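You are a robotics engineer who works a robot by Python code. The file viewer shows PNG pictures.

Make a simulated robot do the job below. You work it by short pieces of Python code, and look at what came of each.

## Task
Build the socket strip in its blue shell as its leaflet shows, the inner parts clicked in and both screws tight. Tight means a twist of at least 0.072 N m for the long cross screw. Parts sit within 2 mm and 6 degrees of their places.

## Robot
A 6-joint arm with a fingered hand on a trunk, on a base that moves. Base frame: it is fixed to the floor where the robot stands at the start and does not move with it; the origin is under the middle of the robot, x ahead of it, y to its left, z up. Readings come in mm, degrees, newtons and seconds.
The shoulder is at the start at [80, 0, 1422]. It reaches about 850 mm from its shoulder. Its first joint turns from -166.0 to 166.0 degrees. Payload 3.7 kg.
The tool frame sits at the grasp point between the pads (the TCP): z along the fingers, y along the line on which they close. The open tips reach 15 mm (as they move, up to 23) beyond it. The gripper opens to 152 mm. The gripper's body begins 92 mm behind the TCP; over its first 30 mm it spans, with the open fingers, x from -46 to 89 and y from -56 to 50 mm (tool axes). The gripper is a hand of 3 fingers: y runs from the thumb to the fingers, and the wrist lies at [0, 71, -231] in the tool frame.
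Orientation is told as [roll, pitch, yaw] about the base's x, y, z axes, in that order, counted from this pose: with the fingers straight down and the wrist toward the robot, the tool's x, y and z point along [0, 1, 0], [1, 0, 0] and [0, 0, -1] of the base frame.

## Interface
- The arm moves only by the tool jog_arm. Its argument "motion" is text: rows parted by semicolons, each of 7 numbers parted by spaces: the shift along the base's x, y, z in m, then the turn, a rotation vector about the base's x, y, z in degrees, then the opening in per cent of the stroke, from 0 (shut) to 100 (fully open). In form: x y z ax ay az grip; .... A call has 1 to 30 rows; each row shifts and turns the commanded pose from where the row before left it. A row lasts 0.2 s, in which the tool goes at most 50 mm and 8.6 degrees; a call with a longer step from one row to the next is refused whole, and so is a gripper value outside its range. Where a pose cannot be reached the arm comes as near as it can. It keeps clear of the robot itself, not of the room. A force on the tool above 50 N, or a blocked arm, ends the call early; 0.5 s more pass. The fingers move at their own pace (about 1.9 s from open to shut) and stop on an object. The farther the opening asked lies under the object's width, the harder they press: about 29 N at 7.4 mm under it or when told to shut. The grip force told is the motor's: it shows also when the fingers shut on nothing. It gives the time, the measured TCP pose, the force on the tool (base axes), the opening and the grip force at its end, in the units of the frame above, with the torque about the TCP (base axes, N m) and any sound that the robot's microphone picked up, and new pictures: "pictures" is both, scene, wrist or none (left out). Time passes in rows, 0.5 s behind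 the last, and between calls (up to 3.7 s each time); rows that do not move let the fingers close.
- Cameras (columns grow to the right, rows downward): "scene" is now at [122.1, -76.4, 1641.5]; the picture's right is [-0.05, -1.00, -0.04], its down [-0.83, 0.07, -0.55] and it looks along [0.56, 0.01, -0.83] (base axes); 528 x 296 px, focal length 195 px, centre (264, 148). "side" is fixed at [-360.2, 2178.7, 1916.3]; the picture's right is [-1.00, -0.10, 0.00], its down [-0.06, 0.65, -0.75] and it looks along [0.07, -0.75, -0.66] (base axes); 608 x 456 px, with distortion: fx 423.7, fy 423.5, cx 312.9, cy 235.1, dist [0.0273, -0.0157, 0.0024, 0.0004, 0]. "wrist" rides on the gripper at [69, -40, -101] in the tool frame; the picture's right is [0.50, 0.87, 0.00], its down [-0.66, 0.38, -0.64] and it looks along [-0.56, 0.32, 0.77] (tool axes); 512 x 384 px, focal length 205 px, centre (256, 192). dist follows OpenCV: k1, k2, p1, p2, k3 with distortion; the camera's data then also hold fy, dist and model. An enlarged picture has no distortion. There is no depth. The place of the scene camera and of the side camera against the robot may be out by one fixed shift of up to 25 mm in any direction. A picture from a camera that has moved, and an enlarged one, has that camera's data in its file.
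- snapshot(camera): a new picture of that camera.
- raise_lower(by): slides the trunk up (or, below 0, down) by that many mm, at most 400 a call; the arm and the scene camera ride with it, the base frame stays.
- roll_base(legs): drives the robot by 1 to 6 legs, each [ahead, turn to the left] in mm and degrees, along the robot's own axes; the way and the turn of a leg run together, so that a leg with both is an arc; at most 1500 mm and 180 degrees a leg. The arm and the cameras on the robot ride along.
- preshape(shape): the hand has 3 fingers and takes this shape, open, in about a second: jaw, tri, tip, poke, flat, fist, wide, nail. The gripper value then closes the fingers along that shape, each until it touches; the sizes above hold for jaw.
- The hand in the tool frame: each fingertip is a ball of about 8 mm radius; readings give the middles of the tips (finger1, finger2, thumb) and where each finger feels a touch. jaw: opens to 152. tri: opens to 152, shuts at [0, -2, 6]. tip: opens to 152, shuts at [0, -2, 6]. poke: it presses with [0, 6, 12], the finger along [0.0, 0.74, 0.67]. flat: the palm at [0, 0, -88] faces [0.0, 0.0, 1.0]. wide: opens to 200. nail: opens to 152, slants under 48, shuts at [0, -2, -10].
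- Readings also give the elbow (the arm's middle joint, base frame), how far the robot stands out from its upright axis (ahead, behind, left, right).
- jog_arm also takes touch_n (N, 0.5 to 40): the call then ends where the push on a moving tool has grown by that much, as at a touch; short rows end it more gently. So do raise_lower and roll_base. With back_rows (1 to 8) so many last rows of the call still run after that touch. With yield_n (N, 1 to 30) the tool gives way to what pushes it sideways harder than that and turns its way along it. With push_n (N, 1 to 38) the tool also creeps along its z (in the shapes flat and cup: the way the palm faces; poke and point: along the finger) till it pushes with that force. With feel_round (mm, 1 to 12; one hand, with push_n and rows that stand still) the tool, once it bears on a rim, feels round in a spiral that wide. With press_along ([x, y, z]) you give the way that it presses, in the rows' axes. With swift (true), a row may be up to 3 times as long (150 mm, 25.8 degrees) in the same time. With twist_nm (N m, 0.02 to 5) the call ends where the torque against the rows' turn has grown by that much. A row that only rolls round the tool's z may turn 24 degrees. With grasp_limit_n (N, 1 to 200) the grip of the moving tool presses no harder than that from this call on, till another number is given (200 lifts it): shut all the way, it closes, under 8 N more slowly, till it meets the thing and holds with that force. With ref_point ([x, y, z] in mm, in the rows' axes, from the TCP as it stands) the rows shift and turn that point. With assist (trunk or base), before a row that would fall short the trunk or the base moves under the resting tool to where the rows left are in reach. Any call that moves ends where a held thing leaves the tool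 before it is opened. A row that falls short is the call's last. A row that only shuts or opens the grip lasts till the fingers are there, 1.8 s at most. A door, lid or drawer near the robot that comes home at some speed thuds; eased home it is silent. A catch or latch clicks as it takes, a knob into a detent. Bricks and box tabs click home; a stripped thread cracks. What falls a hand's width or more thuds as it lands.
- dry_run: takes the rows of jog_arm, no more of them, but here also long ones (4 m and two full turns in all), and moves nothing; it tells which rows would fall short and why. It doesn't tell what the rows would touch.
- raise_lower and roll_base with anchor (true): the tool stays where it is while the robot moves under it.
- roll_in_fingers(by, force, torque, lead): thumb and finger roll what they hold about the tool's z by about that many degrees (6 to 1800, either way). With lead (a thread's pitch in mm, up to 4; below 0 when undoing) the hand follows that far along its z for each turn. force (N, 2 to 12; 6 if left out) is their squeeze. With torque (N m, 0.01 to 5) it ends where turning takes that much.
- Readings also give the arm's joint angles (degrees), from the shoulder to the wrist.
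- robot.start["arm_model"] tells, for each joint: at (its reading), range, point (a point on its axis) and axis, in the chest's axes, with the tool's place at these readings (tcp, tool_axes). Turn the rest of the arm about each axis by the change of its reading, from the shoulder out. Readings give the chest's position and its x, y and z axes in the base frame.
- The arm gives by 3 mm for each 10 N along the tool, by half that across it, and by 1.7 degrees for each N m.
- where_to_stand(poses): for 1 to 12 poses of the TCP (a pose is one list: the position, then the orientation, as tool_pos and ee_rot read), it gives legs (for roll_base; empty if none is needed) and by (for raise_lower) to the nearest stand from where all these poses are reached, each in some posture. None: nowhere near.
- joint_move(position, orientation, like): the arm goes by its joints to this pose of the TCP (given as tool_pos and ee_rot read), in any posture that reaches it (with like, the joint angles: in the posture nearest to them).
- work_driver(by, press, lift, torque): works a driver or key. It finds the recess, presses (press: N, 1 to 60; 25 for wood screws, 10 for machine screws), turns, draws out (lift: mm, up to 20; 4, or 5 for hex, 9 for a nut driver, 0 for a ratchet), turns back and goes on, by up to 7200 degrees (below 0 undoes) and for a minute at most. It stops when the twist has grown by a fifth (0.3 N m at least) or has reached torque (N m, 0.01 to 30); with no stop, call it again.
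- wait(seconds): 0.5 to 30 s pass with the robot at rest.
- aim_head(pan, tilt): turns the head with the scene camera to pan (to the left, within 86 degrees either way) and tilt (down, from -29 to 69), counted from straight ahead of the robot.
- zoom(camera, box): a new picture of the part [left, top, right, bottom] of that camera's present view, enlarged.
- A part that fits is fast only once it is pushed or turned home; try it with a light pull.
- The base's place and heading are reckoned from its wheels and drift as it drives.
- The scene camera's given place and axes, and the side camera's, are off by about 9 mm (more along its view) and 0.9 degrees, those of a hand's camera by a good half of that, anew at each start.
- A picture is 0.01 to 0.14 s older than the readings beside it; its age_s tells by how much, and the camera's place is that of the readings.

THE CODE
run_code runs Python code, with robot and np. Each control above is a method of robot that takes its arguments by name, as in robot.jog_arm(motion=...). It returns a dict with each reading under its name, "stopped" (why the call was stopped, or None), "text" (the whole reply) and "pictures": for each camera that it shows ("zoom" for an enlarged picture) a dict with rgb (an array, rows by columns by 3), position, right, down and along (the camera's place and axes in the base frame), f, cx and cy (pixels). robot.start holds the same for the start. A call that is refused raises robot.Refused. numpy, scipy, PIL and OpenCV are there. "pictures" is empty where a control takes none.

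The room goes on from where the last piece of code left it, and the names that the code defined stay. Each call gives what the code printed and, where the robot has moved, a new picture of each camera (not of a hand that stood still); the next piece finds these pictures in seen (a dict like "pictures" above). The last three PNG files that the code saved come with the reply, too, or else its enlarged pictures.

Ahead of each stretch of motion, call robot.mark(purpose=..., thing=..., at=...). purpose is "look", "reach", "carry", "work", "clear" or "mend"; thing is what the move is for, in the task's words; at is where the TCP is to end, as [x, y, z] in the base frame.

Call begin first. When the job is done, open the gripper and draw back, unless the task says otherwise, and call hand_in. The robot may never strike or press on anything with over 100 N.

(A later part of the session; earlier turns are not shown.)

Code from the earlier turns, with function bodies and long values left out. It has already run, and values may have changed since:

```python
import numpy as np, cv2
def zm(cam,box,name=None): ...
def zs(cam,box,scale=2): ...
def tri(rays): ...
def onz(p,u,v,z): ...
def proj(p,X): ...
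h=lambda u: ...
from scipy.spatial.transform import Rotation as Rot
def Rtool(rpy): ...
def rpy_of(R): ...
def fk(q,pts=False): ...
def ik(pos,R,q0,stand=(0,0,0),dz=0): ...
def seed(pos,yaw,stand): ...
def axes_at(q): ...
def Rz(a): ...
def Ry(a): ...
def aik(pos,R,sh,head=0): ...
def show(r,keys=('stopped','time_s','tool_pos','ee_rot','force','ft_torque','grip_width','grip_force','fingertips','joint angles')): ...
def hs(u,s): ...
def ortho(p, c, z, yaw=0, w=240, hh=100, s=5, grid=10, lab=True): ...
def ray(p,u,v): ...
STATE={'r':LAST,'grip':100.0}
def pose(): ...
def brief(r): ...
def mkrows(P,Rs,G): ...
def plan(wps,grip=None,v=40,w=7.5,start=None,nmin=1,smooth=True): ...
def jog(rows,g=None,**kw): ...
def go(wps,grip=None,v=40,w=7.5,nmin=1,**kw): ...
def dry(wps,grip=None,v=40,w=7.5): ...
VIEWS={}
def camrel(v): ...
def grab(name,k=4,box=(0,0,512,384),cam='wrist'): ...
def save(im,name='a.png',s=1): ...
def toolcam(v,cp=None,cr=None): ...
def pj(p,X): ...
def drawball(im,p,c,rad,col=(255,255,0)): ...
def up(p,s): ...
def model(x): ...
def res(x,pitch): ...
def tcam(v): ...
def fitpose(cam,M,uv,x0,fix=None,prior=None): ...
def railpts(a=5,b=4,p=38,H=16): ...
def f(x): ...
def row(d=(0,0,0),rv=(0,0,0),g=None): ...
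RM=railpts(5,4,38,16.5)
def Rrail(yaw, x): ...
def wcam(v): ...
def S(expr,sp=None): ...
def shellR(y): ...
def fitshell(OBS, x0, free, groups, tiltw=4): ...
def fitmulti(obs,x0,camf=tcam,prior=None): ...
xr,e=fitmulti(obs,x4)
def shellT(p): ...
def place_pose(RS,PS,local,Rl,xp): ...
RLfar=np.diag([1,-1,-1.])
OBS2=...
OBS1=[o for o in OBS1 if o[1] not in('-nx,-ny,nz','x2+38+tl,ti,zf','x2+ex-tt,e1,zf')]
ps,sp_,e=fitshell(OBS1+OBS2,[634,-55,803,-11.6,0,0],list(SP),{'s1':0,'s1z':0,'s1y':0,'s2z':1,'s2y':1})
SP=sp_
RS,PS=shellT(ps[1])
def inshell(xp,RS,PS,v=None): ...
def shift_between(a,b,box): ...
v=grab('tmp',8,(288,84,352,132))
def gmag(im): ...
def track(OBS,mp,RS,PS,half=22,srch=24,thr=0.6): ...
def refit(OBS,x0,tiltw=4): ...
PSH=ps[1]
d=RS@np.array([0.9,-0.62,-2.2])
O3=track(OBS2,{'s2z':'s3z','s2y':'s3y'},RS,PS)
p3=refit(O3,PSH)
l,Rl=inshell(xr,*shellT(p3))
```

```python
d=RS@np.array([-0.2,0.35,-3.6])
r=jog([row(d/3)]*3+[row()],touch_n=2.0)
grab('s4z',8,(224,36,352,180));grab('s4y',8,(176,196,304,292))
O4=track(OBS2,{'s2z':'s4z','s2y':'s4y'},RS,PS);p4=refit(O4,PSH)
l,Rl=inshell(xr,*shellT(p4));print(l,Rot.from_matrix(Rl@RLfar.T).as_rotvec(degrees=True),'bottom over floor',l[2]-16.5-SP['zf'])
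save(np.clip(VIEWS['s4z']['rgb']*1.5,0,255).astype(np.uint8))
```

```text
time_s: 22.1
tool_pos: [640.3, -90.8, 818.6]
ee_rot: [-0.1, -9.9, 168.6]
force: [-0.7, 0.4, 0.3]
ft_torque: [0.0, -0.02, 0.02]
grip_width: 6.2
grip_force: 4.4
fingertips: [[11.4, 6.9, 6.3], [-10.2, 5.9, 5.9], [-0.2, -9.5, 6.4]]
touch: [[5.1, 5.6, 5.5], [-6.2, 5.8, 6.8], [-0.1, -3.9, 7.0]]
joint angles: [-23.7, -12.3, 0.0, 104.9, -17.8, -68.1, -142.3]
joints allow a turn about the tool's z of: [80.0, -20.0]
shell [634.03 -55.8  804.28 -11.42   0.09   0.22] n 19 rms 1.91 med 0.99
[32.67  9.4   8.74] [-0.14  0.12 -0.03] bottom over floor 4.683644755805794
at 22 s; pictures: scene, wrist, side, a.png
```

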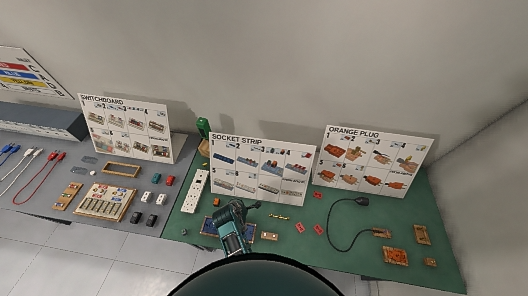

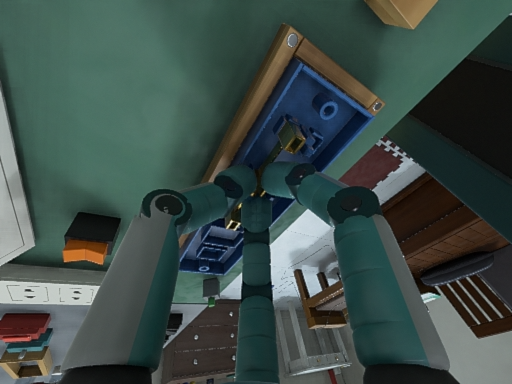

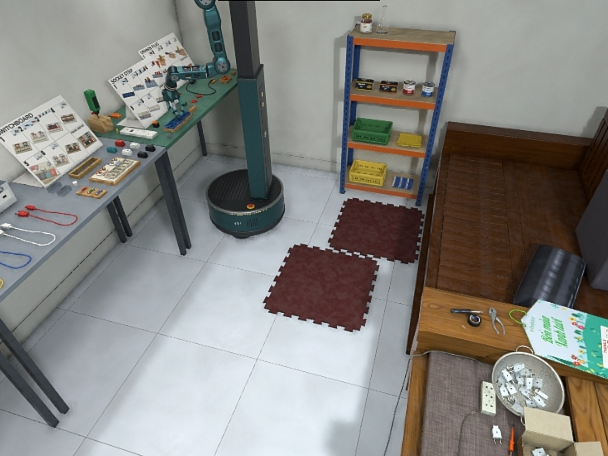

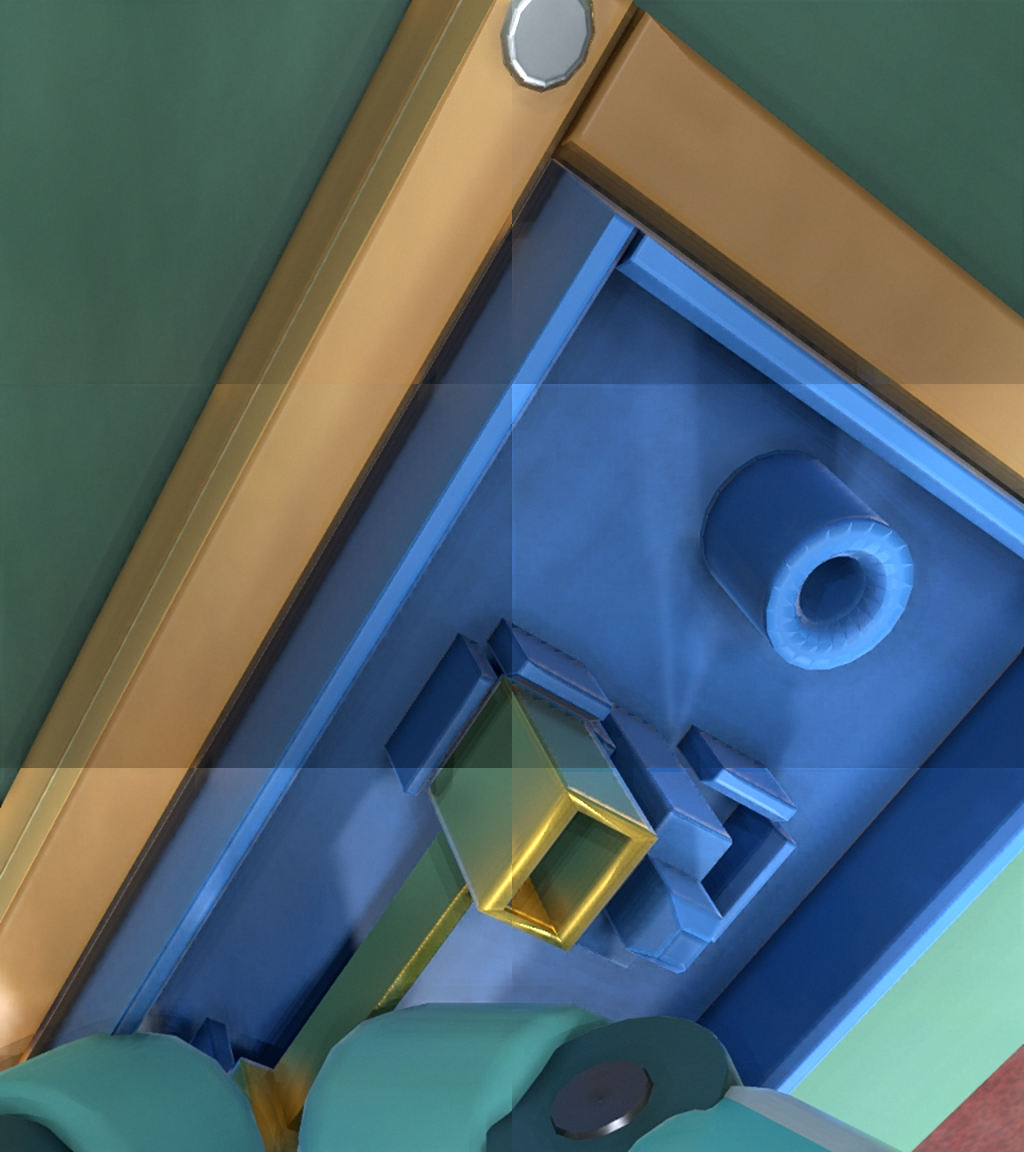

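```python
d=RS@np.array([0,0.1,-4.0])
r=jog([row(d/5)]*5+[row()],touch_n=2.0)
grab('s5z',8,(224,36,352,180));grab('s5y',8,(176,196,304,292))
O5=track(O4,{'s4z':'s5z','s4y':'s5y'},RS,PS);p5=refit(O5,PSH)
l,Rl=inshell(xr,*shellT(p5));print(l,Rot.from_matrix(Rl@RLfar.T).as_rotvec(degrees=True),'bottom over floor',l[2]-16.5-SP['zf'])
save(np.clip(VIEWS['s5z']['rgb']*1.5,0,255).astype(np.uint8))
```

```text
time_s: 23.5
tool_pos: [640.2, -90.5, 817.6]
ee_rot: [-0.1, -9.9, 168.7]
force: [-0.7, 0.2, 1.1]
ft_torque: [0.02, 0.03, 0.03]
grip_width: 7.4
grip_force: 6.0
fingertips: [[10.9, 6.2, 5.5], [-10.2, 5.9, 5.9], [0.3, -8.7, 4.9]]
touch: [[5.8, 6.1, 7.1], [-6.2, 6.6, 6.8], [-0.4, -2.2, 7.7]]
joint angles: [-23.7, -12.3, 0.0, 104.7, -17.8, -67.9, -142.2]
joints allow a turn about the tool's z of: [80.0, -20.0]
stopped in row 4: the force on the tool changed by as much as was asked; the commanded pose now lies on the row's line, as far along as the tool got
shell [633.78 -55.58 804.15 -11.33   0.09   0.2 ] n 19 rms 2.41 med 0.92
[32.59  9.48  7.87] [-0.16  0.11 -0.02] bottom over floor 3.8093147797355655
at 23 s; pictures: scene, wrist, side, a.png
```

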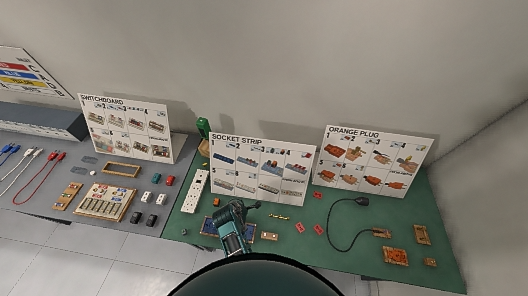

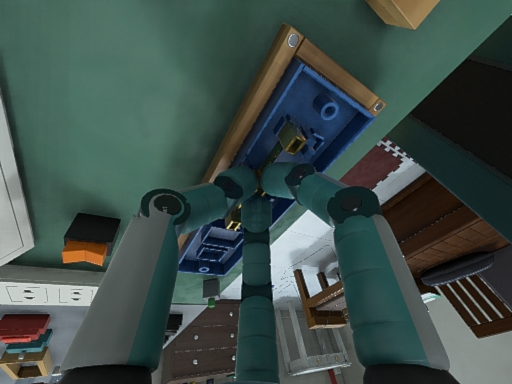

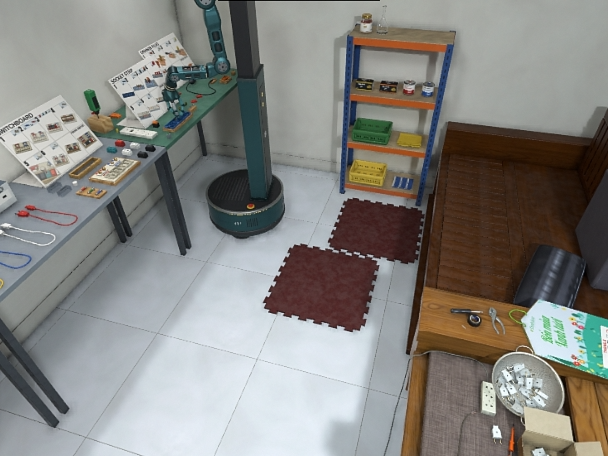

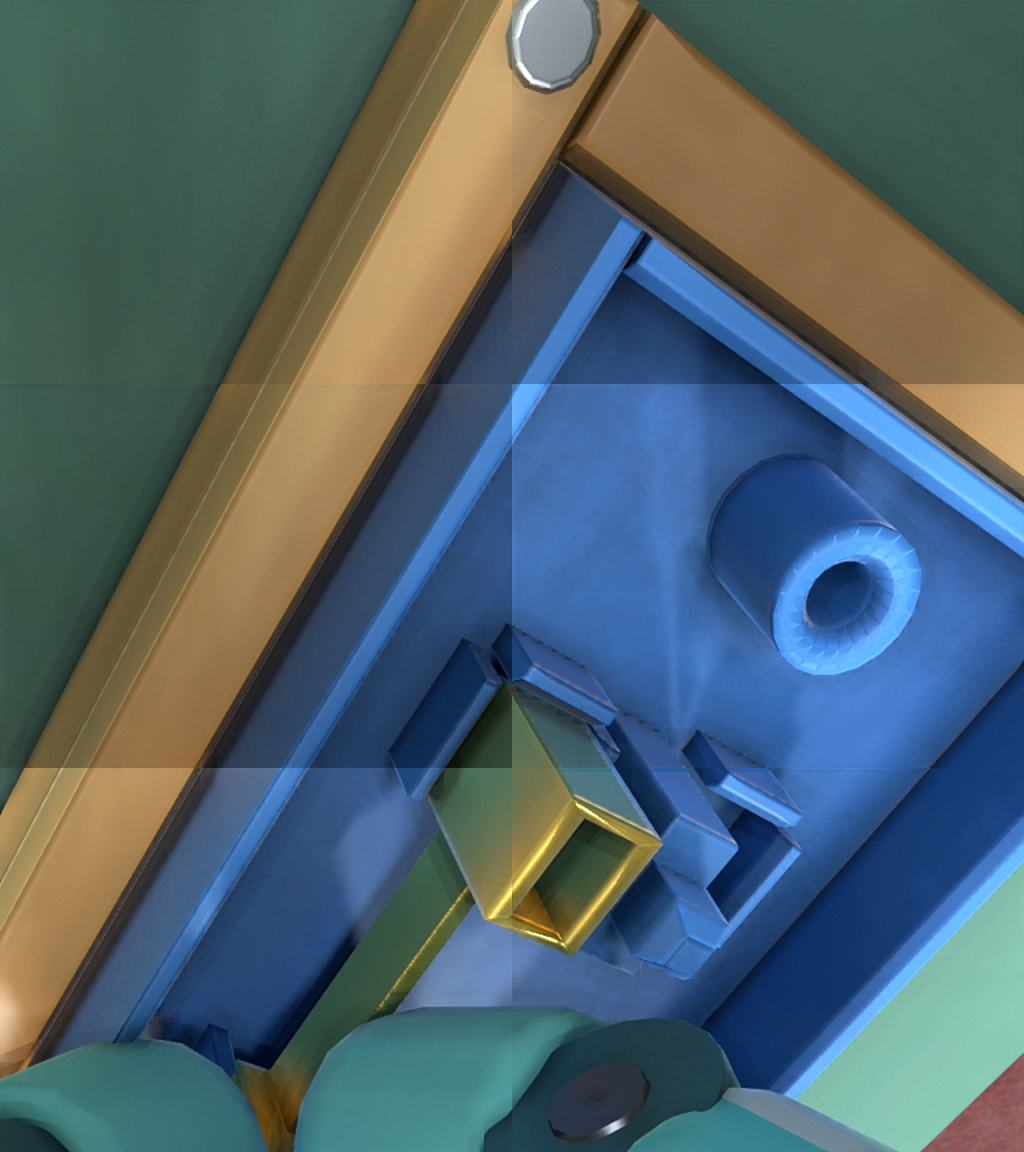

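```python
robot.mark(purpose='work',thing='brass rail',at=[642.5,-91,818])
RS,PS=shellT(p5)
r=jog([row((0,0,1),g=8.5),row(RS@[0,0.3,4.5],g=8.5),row(RS@[0,2.0,4.5],g=8.5)])
grab('s6z',8,(224,36,352,180));grab('s6y',8,(176,196,304,292))
O6=track(O4,{'s4z':'s6z','s4y':'s6y'},RS,PS);p6=refit(O6,PSH)
save(np.clip(VIEWS['s6z']['rgb']*1.5,0,255).astype(np.uint8));save(np.clip(VIEWS['s6y']['rgb']*1.2,0,255).astype(np.uint8),'b.png')
```

```text
time_s: 24.6
tool_pos: [641.7, -91.3, 826.8]
ee_rot: [-0.1, -9.9, 168.6]
force: [-0.7, 0.0, -0.2]
ft_torque: [0.01, -0.05, -0.04]
grip_width: 12.6
grip_force: 0.2
fingertips: [[13.5, 8.6, 5.8], [-12.7, 6.9, 5.6], [-0.2, -13.4, 5.8]]
joint angles: [-23.5, -12.2, 0.0, 106.8, -17.5, -69.9, -143.1]
joints allow a turn about the tool's z of: [70.0, -20.0]
shell [633.71 -55.84 803.66 -11.37   0.03   0.22] n 16 rms 1.67 med 0.88
at 25 s; pictures: scene, wrist, side, a.png, b.png
```

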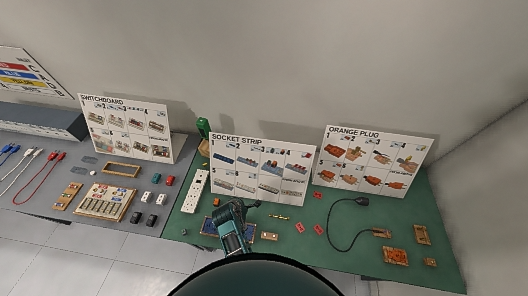

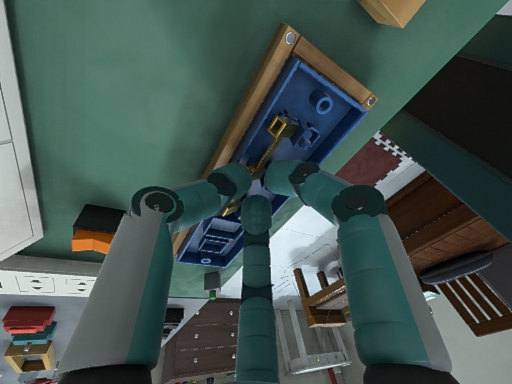

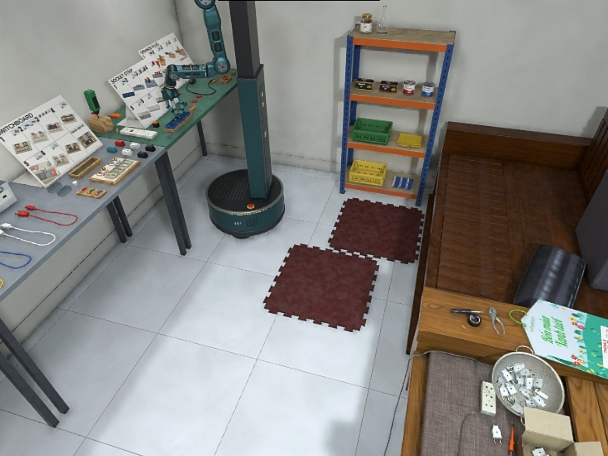

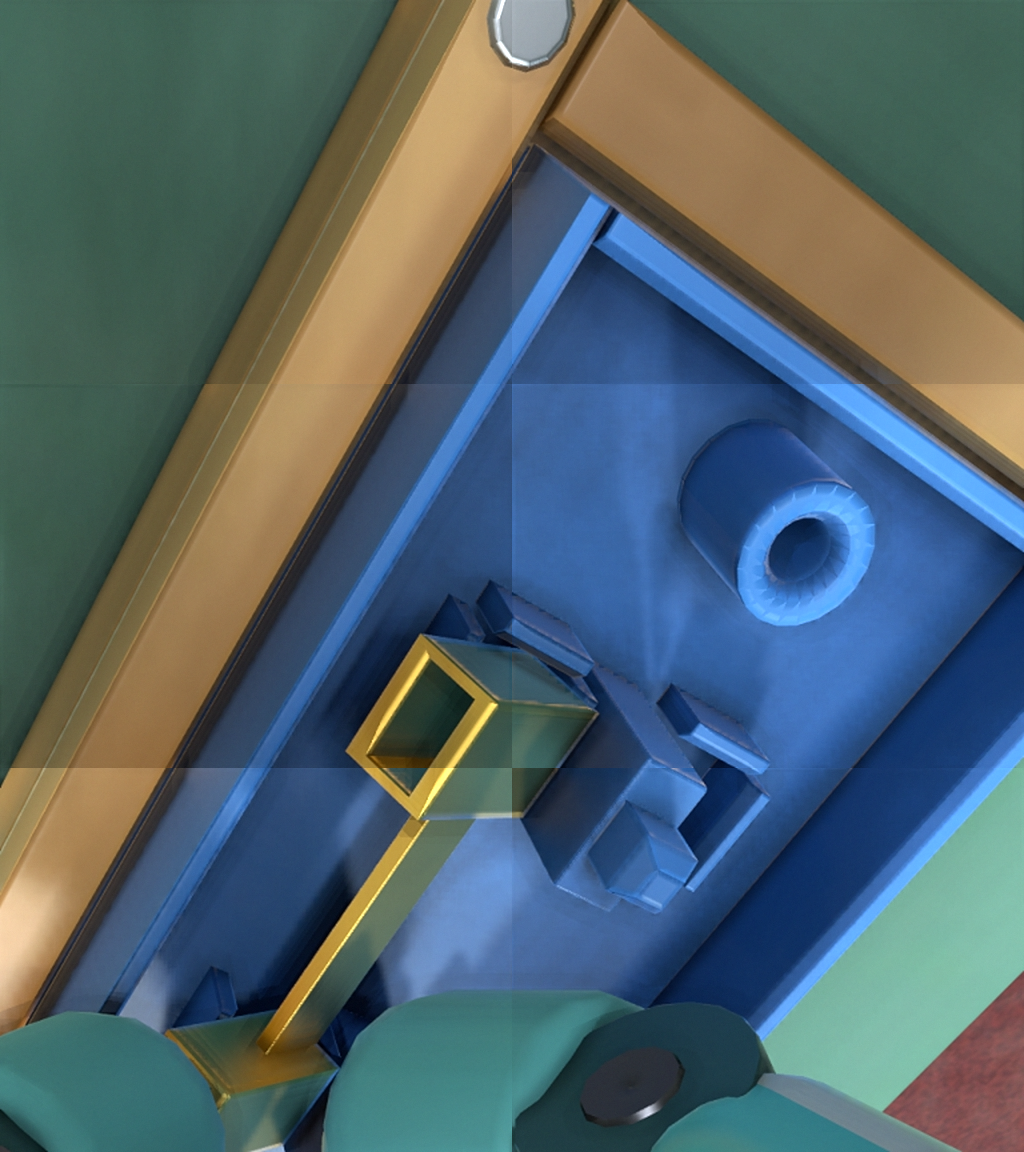

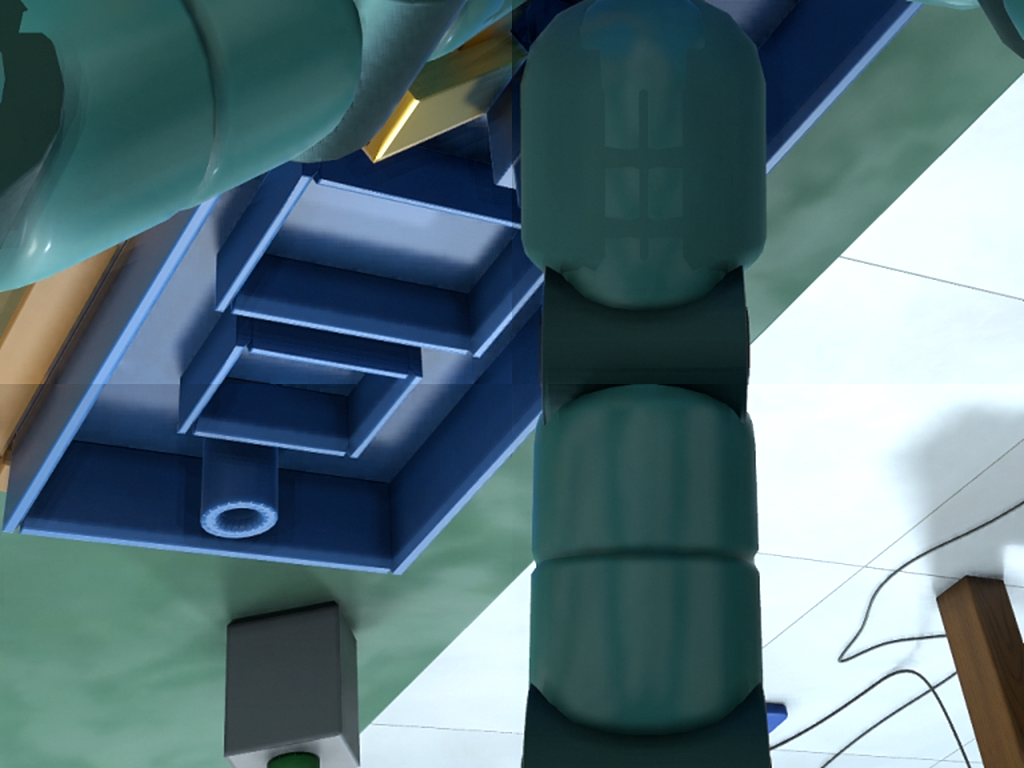

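```python
obs=[('s6z',RM[0],424,634),('s6z',RM[1],498,701),('s6z',RM[2],419,820),('s6z',RM[3],346,750),('s6z',RM[13],599,712),('s6z',[33,4,16.5],522,818),
('s6z',[5,4,16.5],337,1069),('s6z',[5,-4,0],164,1035),('s6z',[5,4,0],222,1100),('s6y',[-43,4,0],373,163),('s6y',[-33,4,0],420,99)]
xt,e=fitmulti(obs,[0,-8,18,-35,0,0]);print(xt,e.T.round(0))
RS,PS=shellT(p6)
l,Rl=inshell(xt,RS,PS);print(l,Rot.from_matrix(Rl@RLfar.T).as_rotvec(degrees=True))
for c in ([0,-4,16.5],[0,4,16.5],[0,-4,0],[0,4,0]): print(c,l+Rl@np.array(c)-[0,0,SP['zf']])
tp_,tR_=pose()
for t in STATE['r']['fingertips']: print(RS.T@(tp_+tR_@np.array(t)-PS)-[0,0,SP['zf']])
sp=up(zm('side',[164,104,196,128]),2);save(sp['rgb'],'b.png')
```

```text
[ -0.63  -8.04  18.82 -42.18   0.33   0.1 ] [[-3.  1. -1. -1.  0.  0.  1.  3.  6. -0. -4.]
 [-1.  3.  1.  1. -0. -1. -0. -5. -3.  0.  2.]]
[32.53 19.5   3.28] [-51.86  -0.22  -0.07]
[0, -4, 16.5] [32.59  8.99  2.39]
[0, 4, 16.5] [32.57  4.05  8.68]
[0, -4, 0] [32.54 21.97 12.58]
[0, 4, 0] [32.52 17.03 18.87]
[46.68  5.27 31.33]
[20.48  7.   31.3 ]
[32.99 26.97 27.66]
at 25 s; pictures: b.png
```

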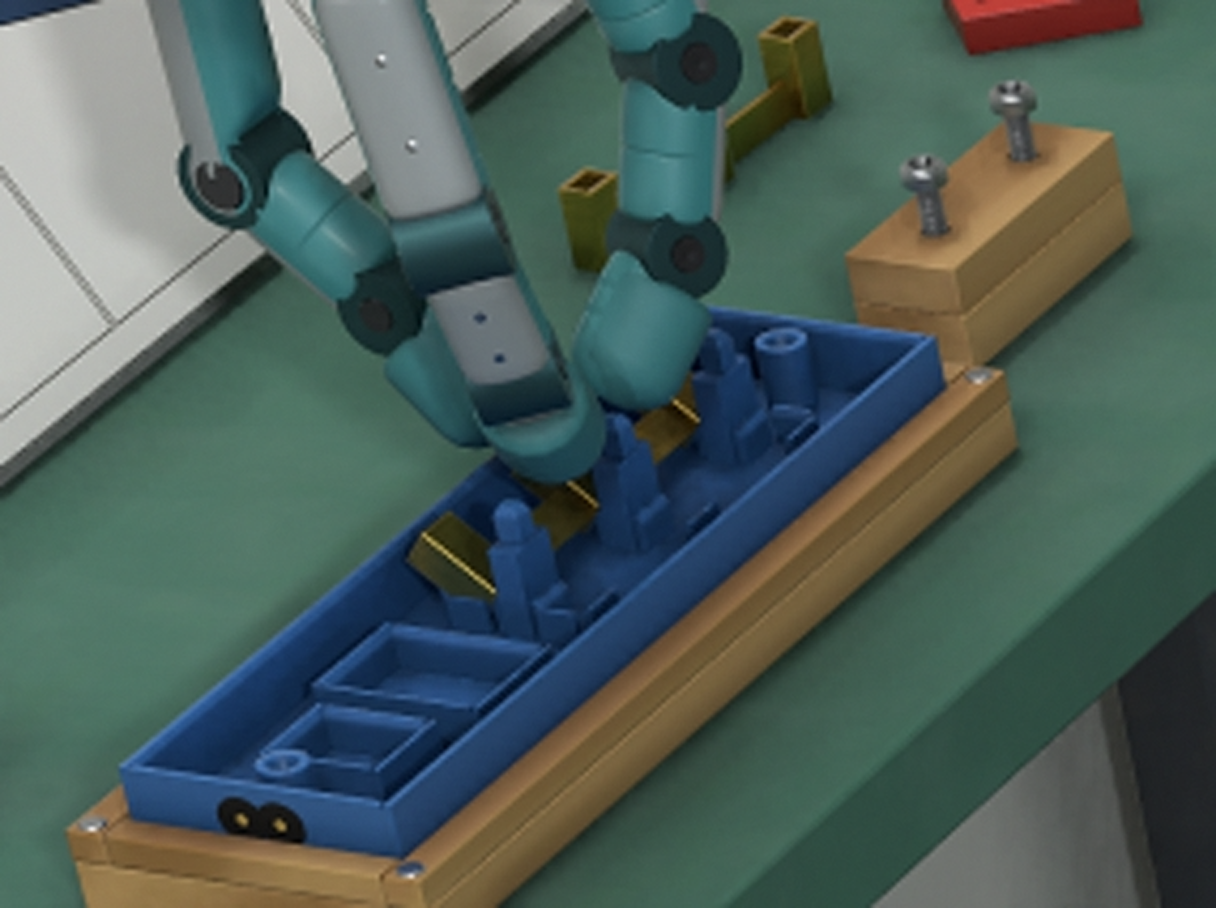

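```python
def sh2w(x,y,zfl): return RS@np.array([x,y,zfl+SP['zf']])+PS
def w2sh(X): return RS.T@(np.array(X)-PS)-[0,0,SP['zf']]
def tips_sh():
    tp,tR=pose();return np.array([w2sh(tp+tR@np.array(t)) for t in STATE['r']['fingertips']])
Rup=RS@RLfar; eup=rpy_of(Rup); print(eup)
rth=8+0.62*152/2
tgt=sh2w(51.6,-1.5,27)-Rup@np.array([0,-rth,6.2])
robot.mark(purpose='mend',thing='brass rail',at=[float(x) for x in tgt-[0,0,15]])
tp_,tR_=pose()
rows=[row((0,0,8)),row((0,0,6),g=62)]
STATE['grip']=62
rows2,Y,g=plan([(tgt+[0,0,14],eup)],grip=62,v=16,start=(tp_+[0,0,14],tR_))
rows+=rows2+[row((0,0,-5)),row((0,0,-5)),row((0,0,-2)),row()]
r=jog(rows)
print(tips_sh())
v=grab('m1',4,(64,0,320,288));save(np.clip(v['rgb']*1.4,0,255).astype(np.uint8))
sp=up(zm('side',[164,104,196,128]),2);save(sp['rgb'],'b.png')
```

```text
[  0.01  -0.22 168.63]
time_s: 26.3
tool_pos: [594.2, -94.4, 839.9]
ee_rot: [-0.3, -3.5, 168.8]
force: [0.1, 0.2, -0.1]
ft_torque: [-0.03, -0.03, -0.01]
grip_width: 93.5
grip_force: 0.1
fingertips: [[47.7, 27.9, 6.5], [-48.1, 28.0, 6.2], [0.0, -56.3, 5.8]]
joint angles: [-34.5, -23.1, 0.0, 116.4, -27.0, -68.1, -129.9]
out of reach, approached as far as the arm can: row 6 (row 6: the arm would meet the robot's body; short by 4.0 mm and 0.0 degrees)
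joints allow a turn about the tool's z of: [70.0, 0.0]
[[ 93.35 -59.37  43.4 ]
 [ -2.44 -59.71  44.22]
 [ 45.4   24.6   39.54]]
at 26 s; pictures: scene, wrist, side, a.png, b.png
```

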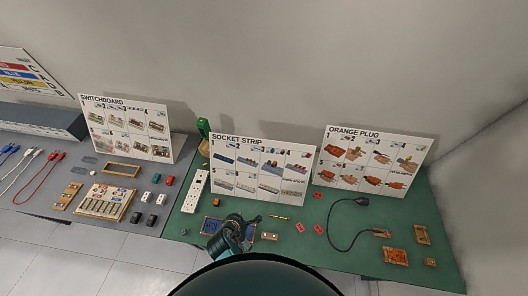

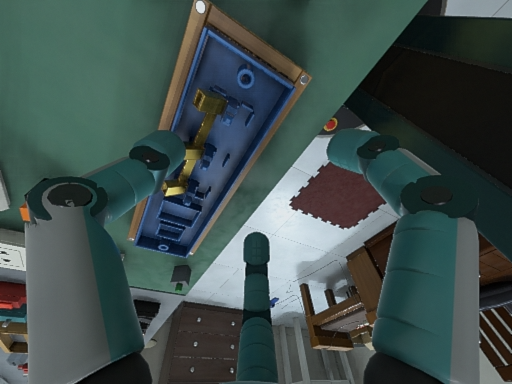

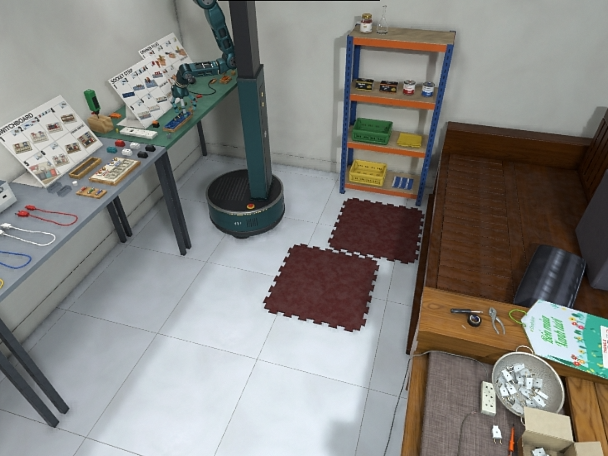

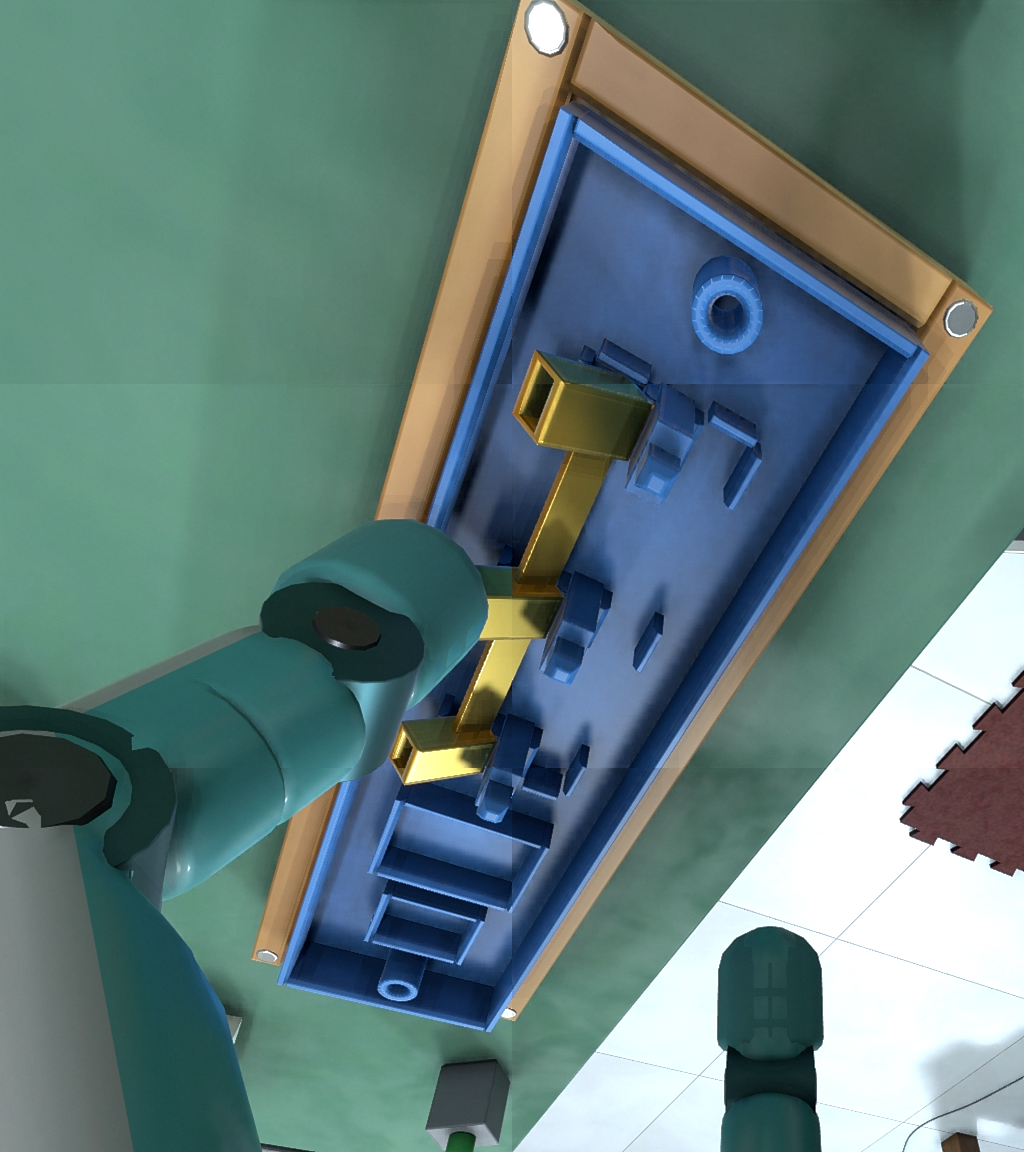

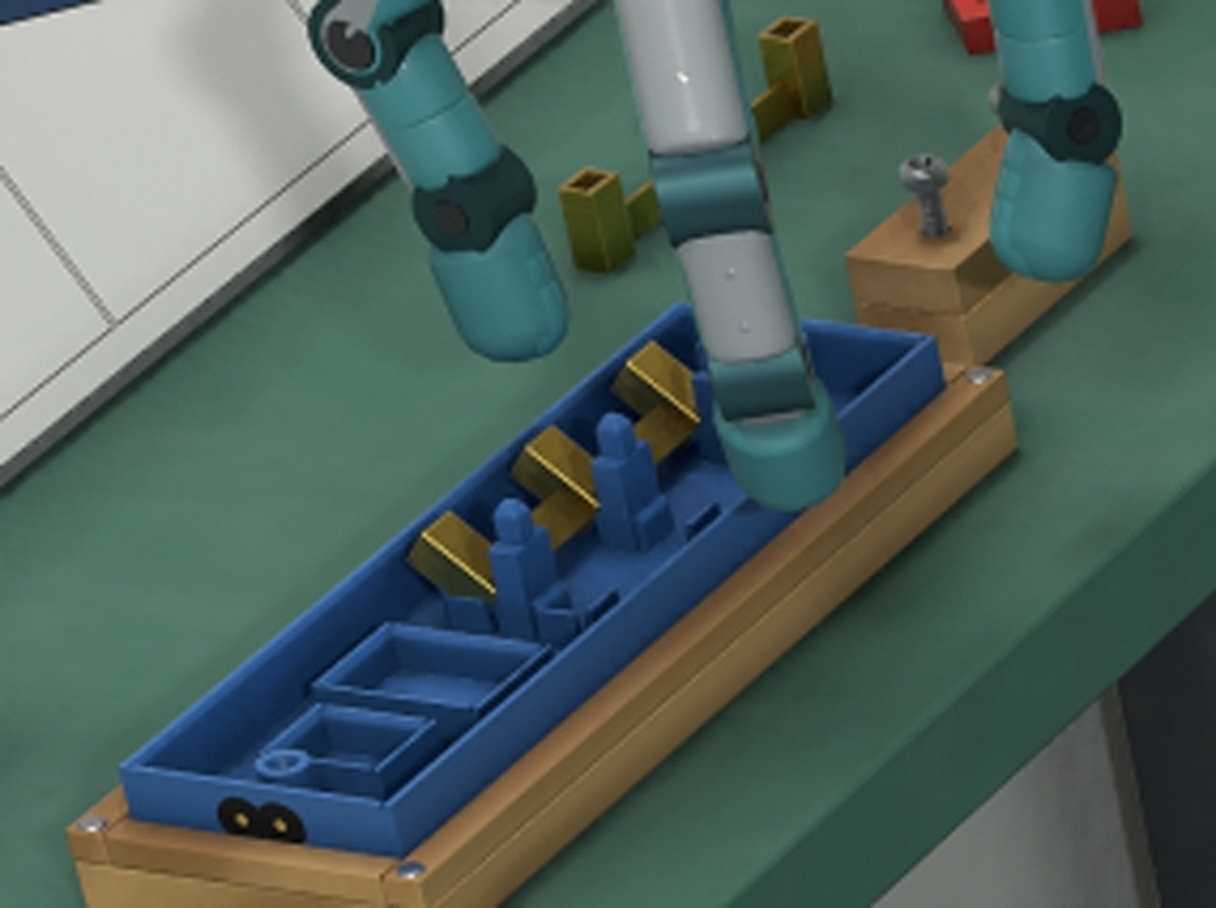

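```python
v=grab('m1y',8,(112,168,240,264));save(np.clip(v['rgb']*1.4,0,255).astype(np.uint8))
v=grab('m1z',8,(184,0,312,192));save(np.clip(v['rgb']*1.4,0,255).astype(np.uint8),'b.png')
def Rlean(a): return RS@Rot.from_euler('x',-a,degrees=True).as_matrix()@RLfar
for a in (10,12,14):
    Rt=Rlean(a);th=np.array([0,-56.0,6.1])
    t1=sh2w(51.6,-1.5,38)-Rt@th;t2=sh2w(51.6,-1.5,10)-Rt@th
    print(a,rpy_of(Rt),t1,t2);dry([(t1,rpy_of(Rt)),(t2,rpy_of(Rt))],v=14)
```

```text
10 [  0.01 -10.22 168.63] [569.2  -95.49 845.18] [569.09 -95.47 817.18]
5 would fall short: row 1, 2 (row 1: the arm would meet the robot's body; short by 3.0 mm and 1.0 degrees; another posture of the arm reaches the last pose; with assist the robot looks for a place from which the rows are in reach)
fingertips at the last pose, as now bent (base frame): [[532.0, -136.0, 816.0], [551.0, -42.0, 816.0], [622.0, -106.0, 801.0]]
12 [  0.01 -12.22 168.63] [569.77 -95.6  847.05] [569.67 -95.59 819.05]
5 every row is in reach
fingertips at the last pose, as now bent (base frame): [[532.0, -137.0, 819.0], [551.0, -43.0, 819.0], [622.0, -106.0, 801.0]]
14 [  0.01 -14.22 168.63] [570.42 -95.73 848.91] [570.31 -95.72 820.91]
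5 every row is in reach
fingertips at the last pose, as now bent (base frame): [[533.0, -137.0, 822.0], [552.0, -43.0, 822.0], [622.0, -106.0, 801.0]]
at 26 s; pictures: scene, wrist, side, a.png, b.png
```

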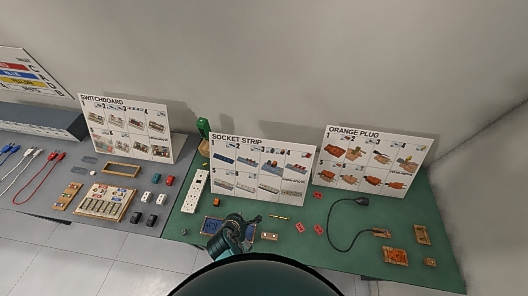

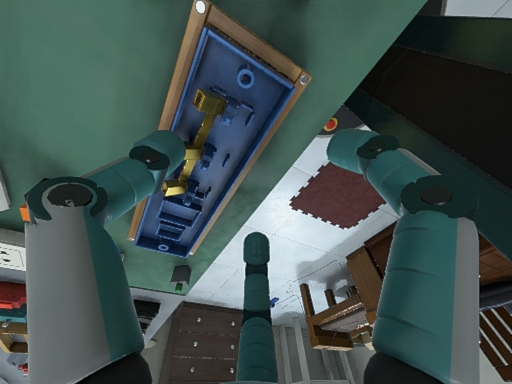

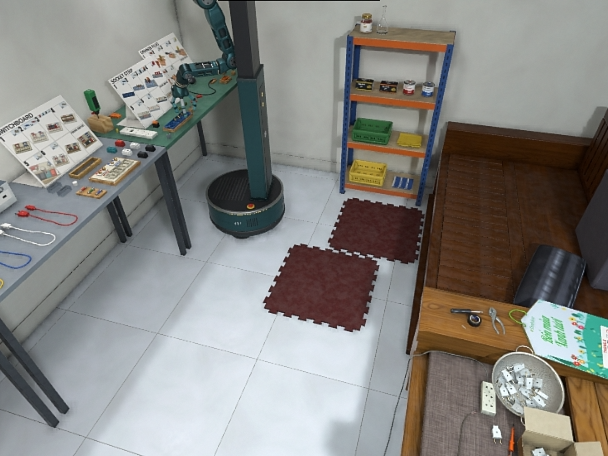

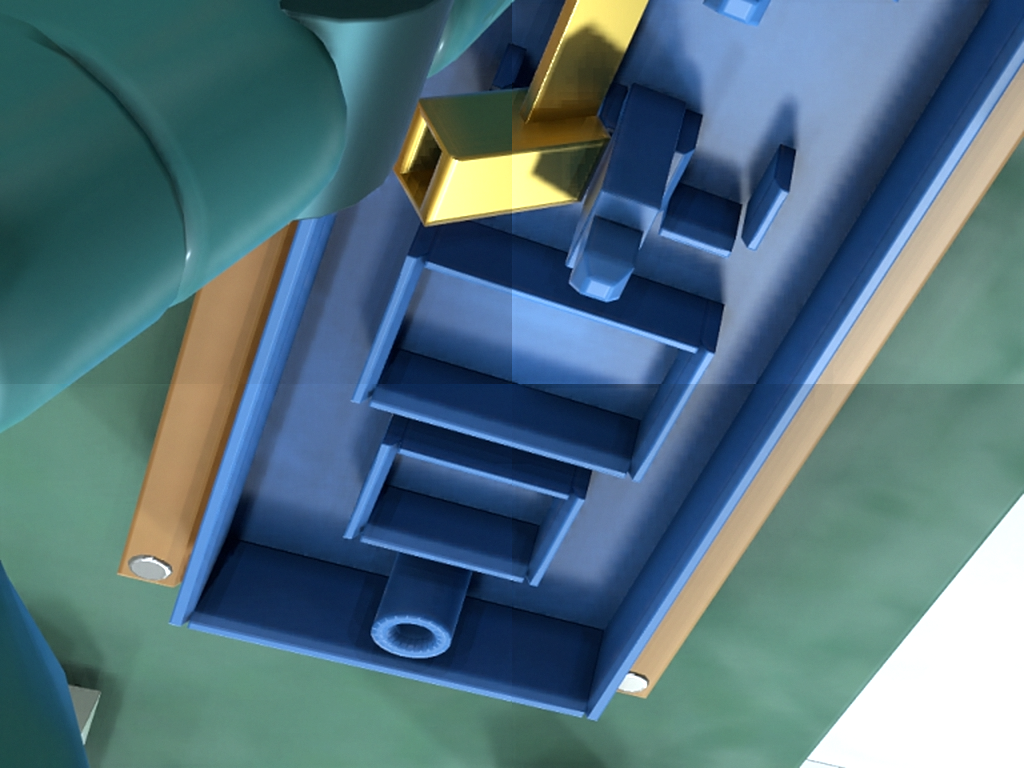

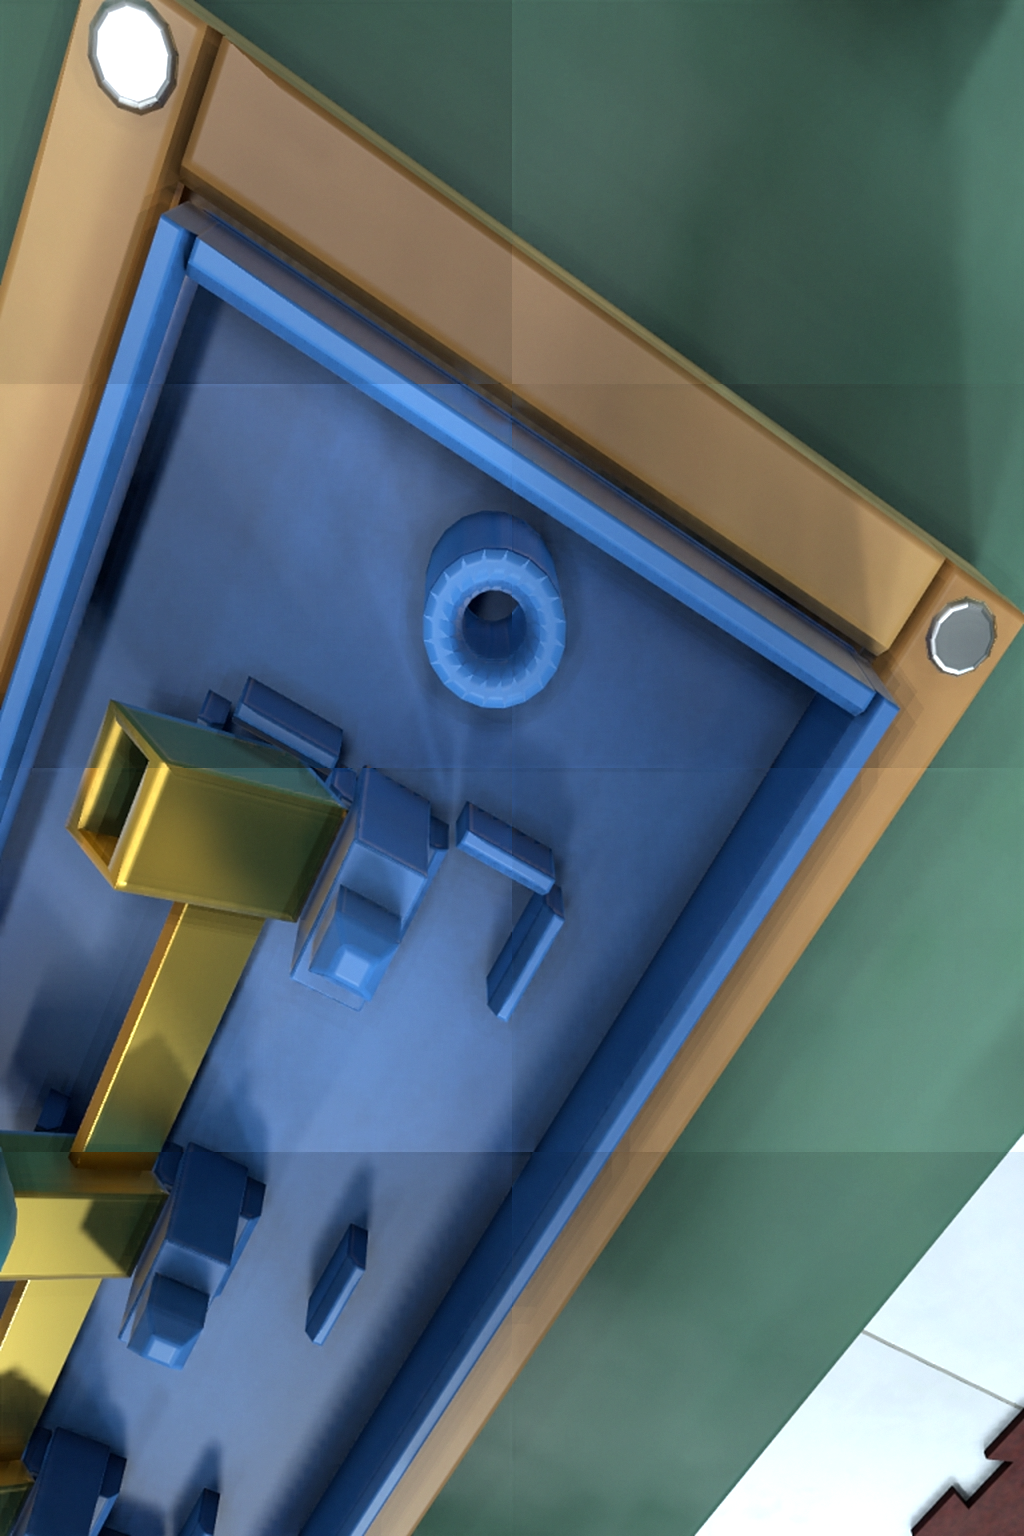

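```python
SP.update(sx0=-54,sx1=-27,sy=17.5,ph=8,lx0=-81,lx1=-60,ly=12.5,zp=13,pn=2.5,pt=1.6)
OBSm=[('m1y','sx1,sy,zf+ph',410,256),('m1y','sx1,-sy,zf+ph',717,352),('m1y','sx0,sy,zf+ph',353,402),('m1y','sx0,-sy,zf+ph',640,481),('m1y','sx1,-sy,zf',725,306),('m1y','sx0+pt,-sy+pt,zf',641,419),
('m1y','lx1,ly,zf+ph',383,443),('m1y','lx1,-ly,zf+ph',586,498),('m1y','lx0,ly,zf+ph',344,537),('m1y','lx0,-ly,zf+ph',537,586),('m1y','lx1,-ly,zf',591,470),('m1y','lx1,ly,zf',394,415),
('m1y','-L,W,0',170,623),('m1y','-L,-W,0',598,720),('m1y','-L+wt,W-wt,zf',241,540),('m1y','-L+wt,-W+wt,zf',602,630),('m1y','-xb,0,zb',411.5,636),('m1y','-nx,ny,nz',150,567),('m1y','x2-38,0,zp',598,289),('m1y','x2-38+tl,-to,zf',795,149),('m1y','x2-38-tl,-to,zf+th',757,249),
('m1z','L,W,0',162,213),('m1z','L,-W,0',897,707),('m1z','xb,0,zb',494.5,628),('m1z','nx,ny,nz',134,55),('m1z','nx,-ny,nz',962,637),('m1z','x2+38,0,zp',349,968),('m1z','x2,0,zp',163,1352),
('m1z','x2+38+pa,pb,zs',354,839),('m1z','x2+38+pa,-pb,zs',425,876),('m1z','x2+38+pa,pb,zf',365,765),('m1z','x2+38+pa,-pb,zf',430,799),('m1z','x2+pa,pb,zs',168,1238),('m1z','x2+pa,-pb,zs',229,1264),
('m1z','x2+tl,-to,zf',367,1229),('m1z','x2+tl,-to,zf+th',366,1271),('m1z','x2-tl,-to,zf+th',322,1345),('m1z','x2+ex,e1,zf',250,676),('m1z','x2+ex,e0,zf',343,732),('m1z','x2+ex,-e0,zf',468,801),('m1z','x2+ex,-e1,zf',554,851),
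('m1z','x2+38+pn,pn,zs',343,886),('m1z','x2+38+pn,-pn,zs',402,919)]
ps,sp_,e=fitshell(OBS1+OBS2+OBSm,[634,-55,803,-11.6,0,0],list(SP),{'s1':0,'s1z':0,'s1y':0,'s2z':1,'s2y':1,'m1y':2,'m1z':2})
print(ps);print({k:round(float(v),2) for k,v in sp_.items()});print(np.sqrt((e**2).mean()));print(e[-len(OBSm):].T.round(0))
SP=sp_;PSH=ps[2];RS,PS=shellT(ps[2])
Rt=Rlean(13);th=np.array([0,-56.0,6.1]);xm=SP['x2']+19
t1=sh2w(xm,-2,37)-Rt@th;t2=sh2w(xm,-2,18)-Rt@th
r=go([(t1,rpy_of(Rt)),(t2,rpy_of(Rt))],v=12,w=5,touch_n=2.5)
print(tips_sh())
v=grab('m2',4,(64,0,320,288));save(np.clip(v['rgb']*1.4,0,255).astype(np.uint8))
sp=up(zm('side',[164,104,196,128]),2);save(sp['rgb'],'b.png')
```

```text
[[633.74 -55.32 803.19 -11.6    0.38   0.27]
 [634.17 -55.3  803.67 -11.44   0.2    0.13]
 [634.15 -56.28 804.49 -11.19   0.14  -0.17]]
{'L': 102.44, 'W': 27.9, 'xb': 92.55, 'zb': -0.1, 'x2': 32.44, 'to': 15.83, 'tl': 4.96, 'zf': -12.51, 'th': 6.77, 'pa': 5.89, 'pb': 2.83, 'zs': 4.23, 'ti': 5.12, 'ex': 45.31, 'e1': 13.59, 'e0': 5.33, 'nx': 107.49, 'ny': 33.01, 'nz': -10.44, 'tt': 1.67, 'wt': 2.88, 'sx0': -55.34, 'sx1': -28.13, 'sy': 17.47, 'ph': 6.59, 'lx0': -83.14, 'lx1': -62.99, 'ly': 12.48, 'zp': 11.72, 'pn': 2.33, 'pt': 2.77}
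1.8914150251732778
[[-1. -1. -1.  1. -1. -5. -2. -3.  0.  0.  2.  2.  2. -1. -6. -1.  1.  5.  1.  2.  0. -0.  2.  0.  0.  3.  3. -1.  2.  1.  0. -1. -1.  0.  2.  0.
   1. -4.  1. -4. -2. -2. -3.]
 [-3. -2. -3. -1.  3.  2.  5.  5.  0. -0. -8. -8.  2. -0. -1. -2.  1.  1. -0.  1.  1.  1. -2. -1.  3.  1.  1. -0. -0.  1. -0.  1. -0.  1.  3. -1.
   1.  0. -0. -1. -1. -1. -3.]]
time_s: 28.2
tool_pos: [569.5, -96.1, 829.0]
ee_rot: [0.0, -12.7, 168.8]
force: [-0.4, -0.8, 0.0]
ft_torque: [-0.01, -0.01, 0.04]
grip_width: 93.5
grip_force: 0.0
fingertips: [[47.7, 27.9, 6.5], [-48.1, 28.0, 6.2], [0.0, -56.3, 5.8]]
joint angles: [-29.3, -21.8, 0.0, 114.5, -18.1, -72.1, -137.3]
joints allow a turn about the tool's z of: [60.0, 0.0]
[[ 99.23 -84.29  37.3 ]
 [  3.43 -84.3   37.34]
 [ 51.6   -2.03  19.14]]
at 28 s; pictures: scene, wrist, side, a.png, b.png
```

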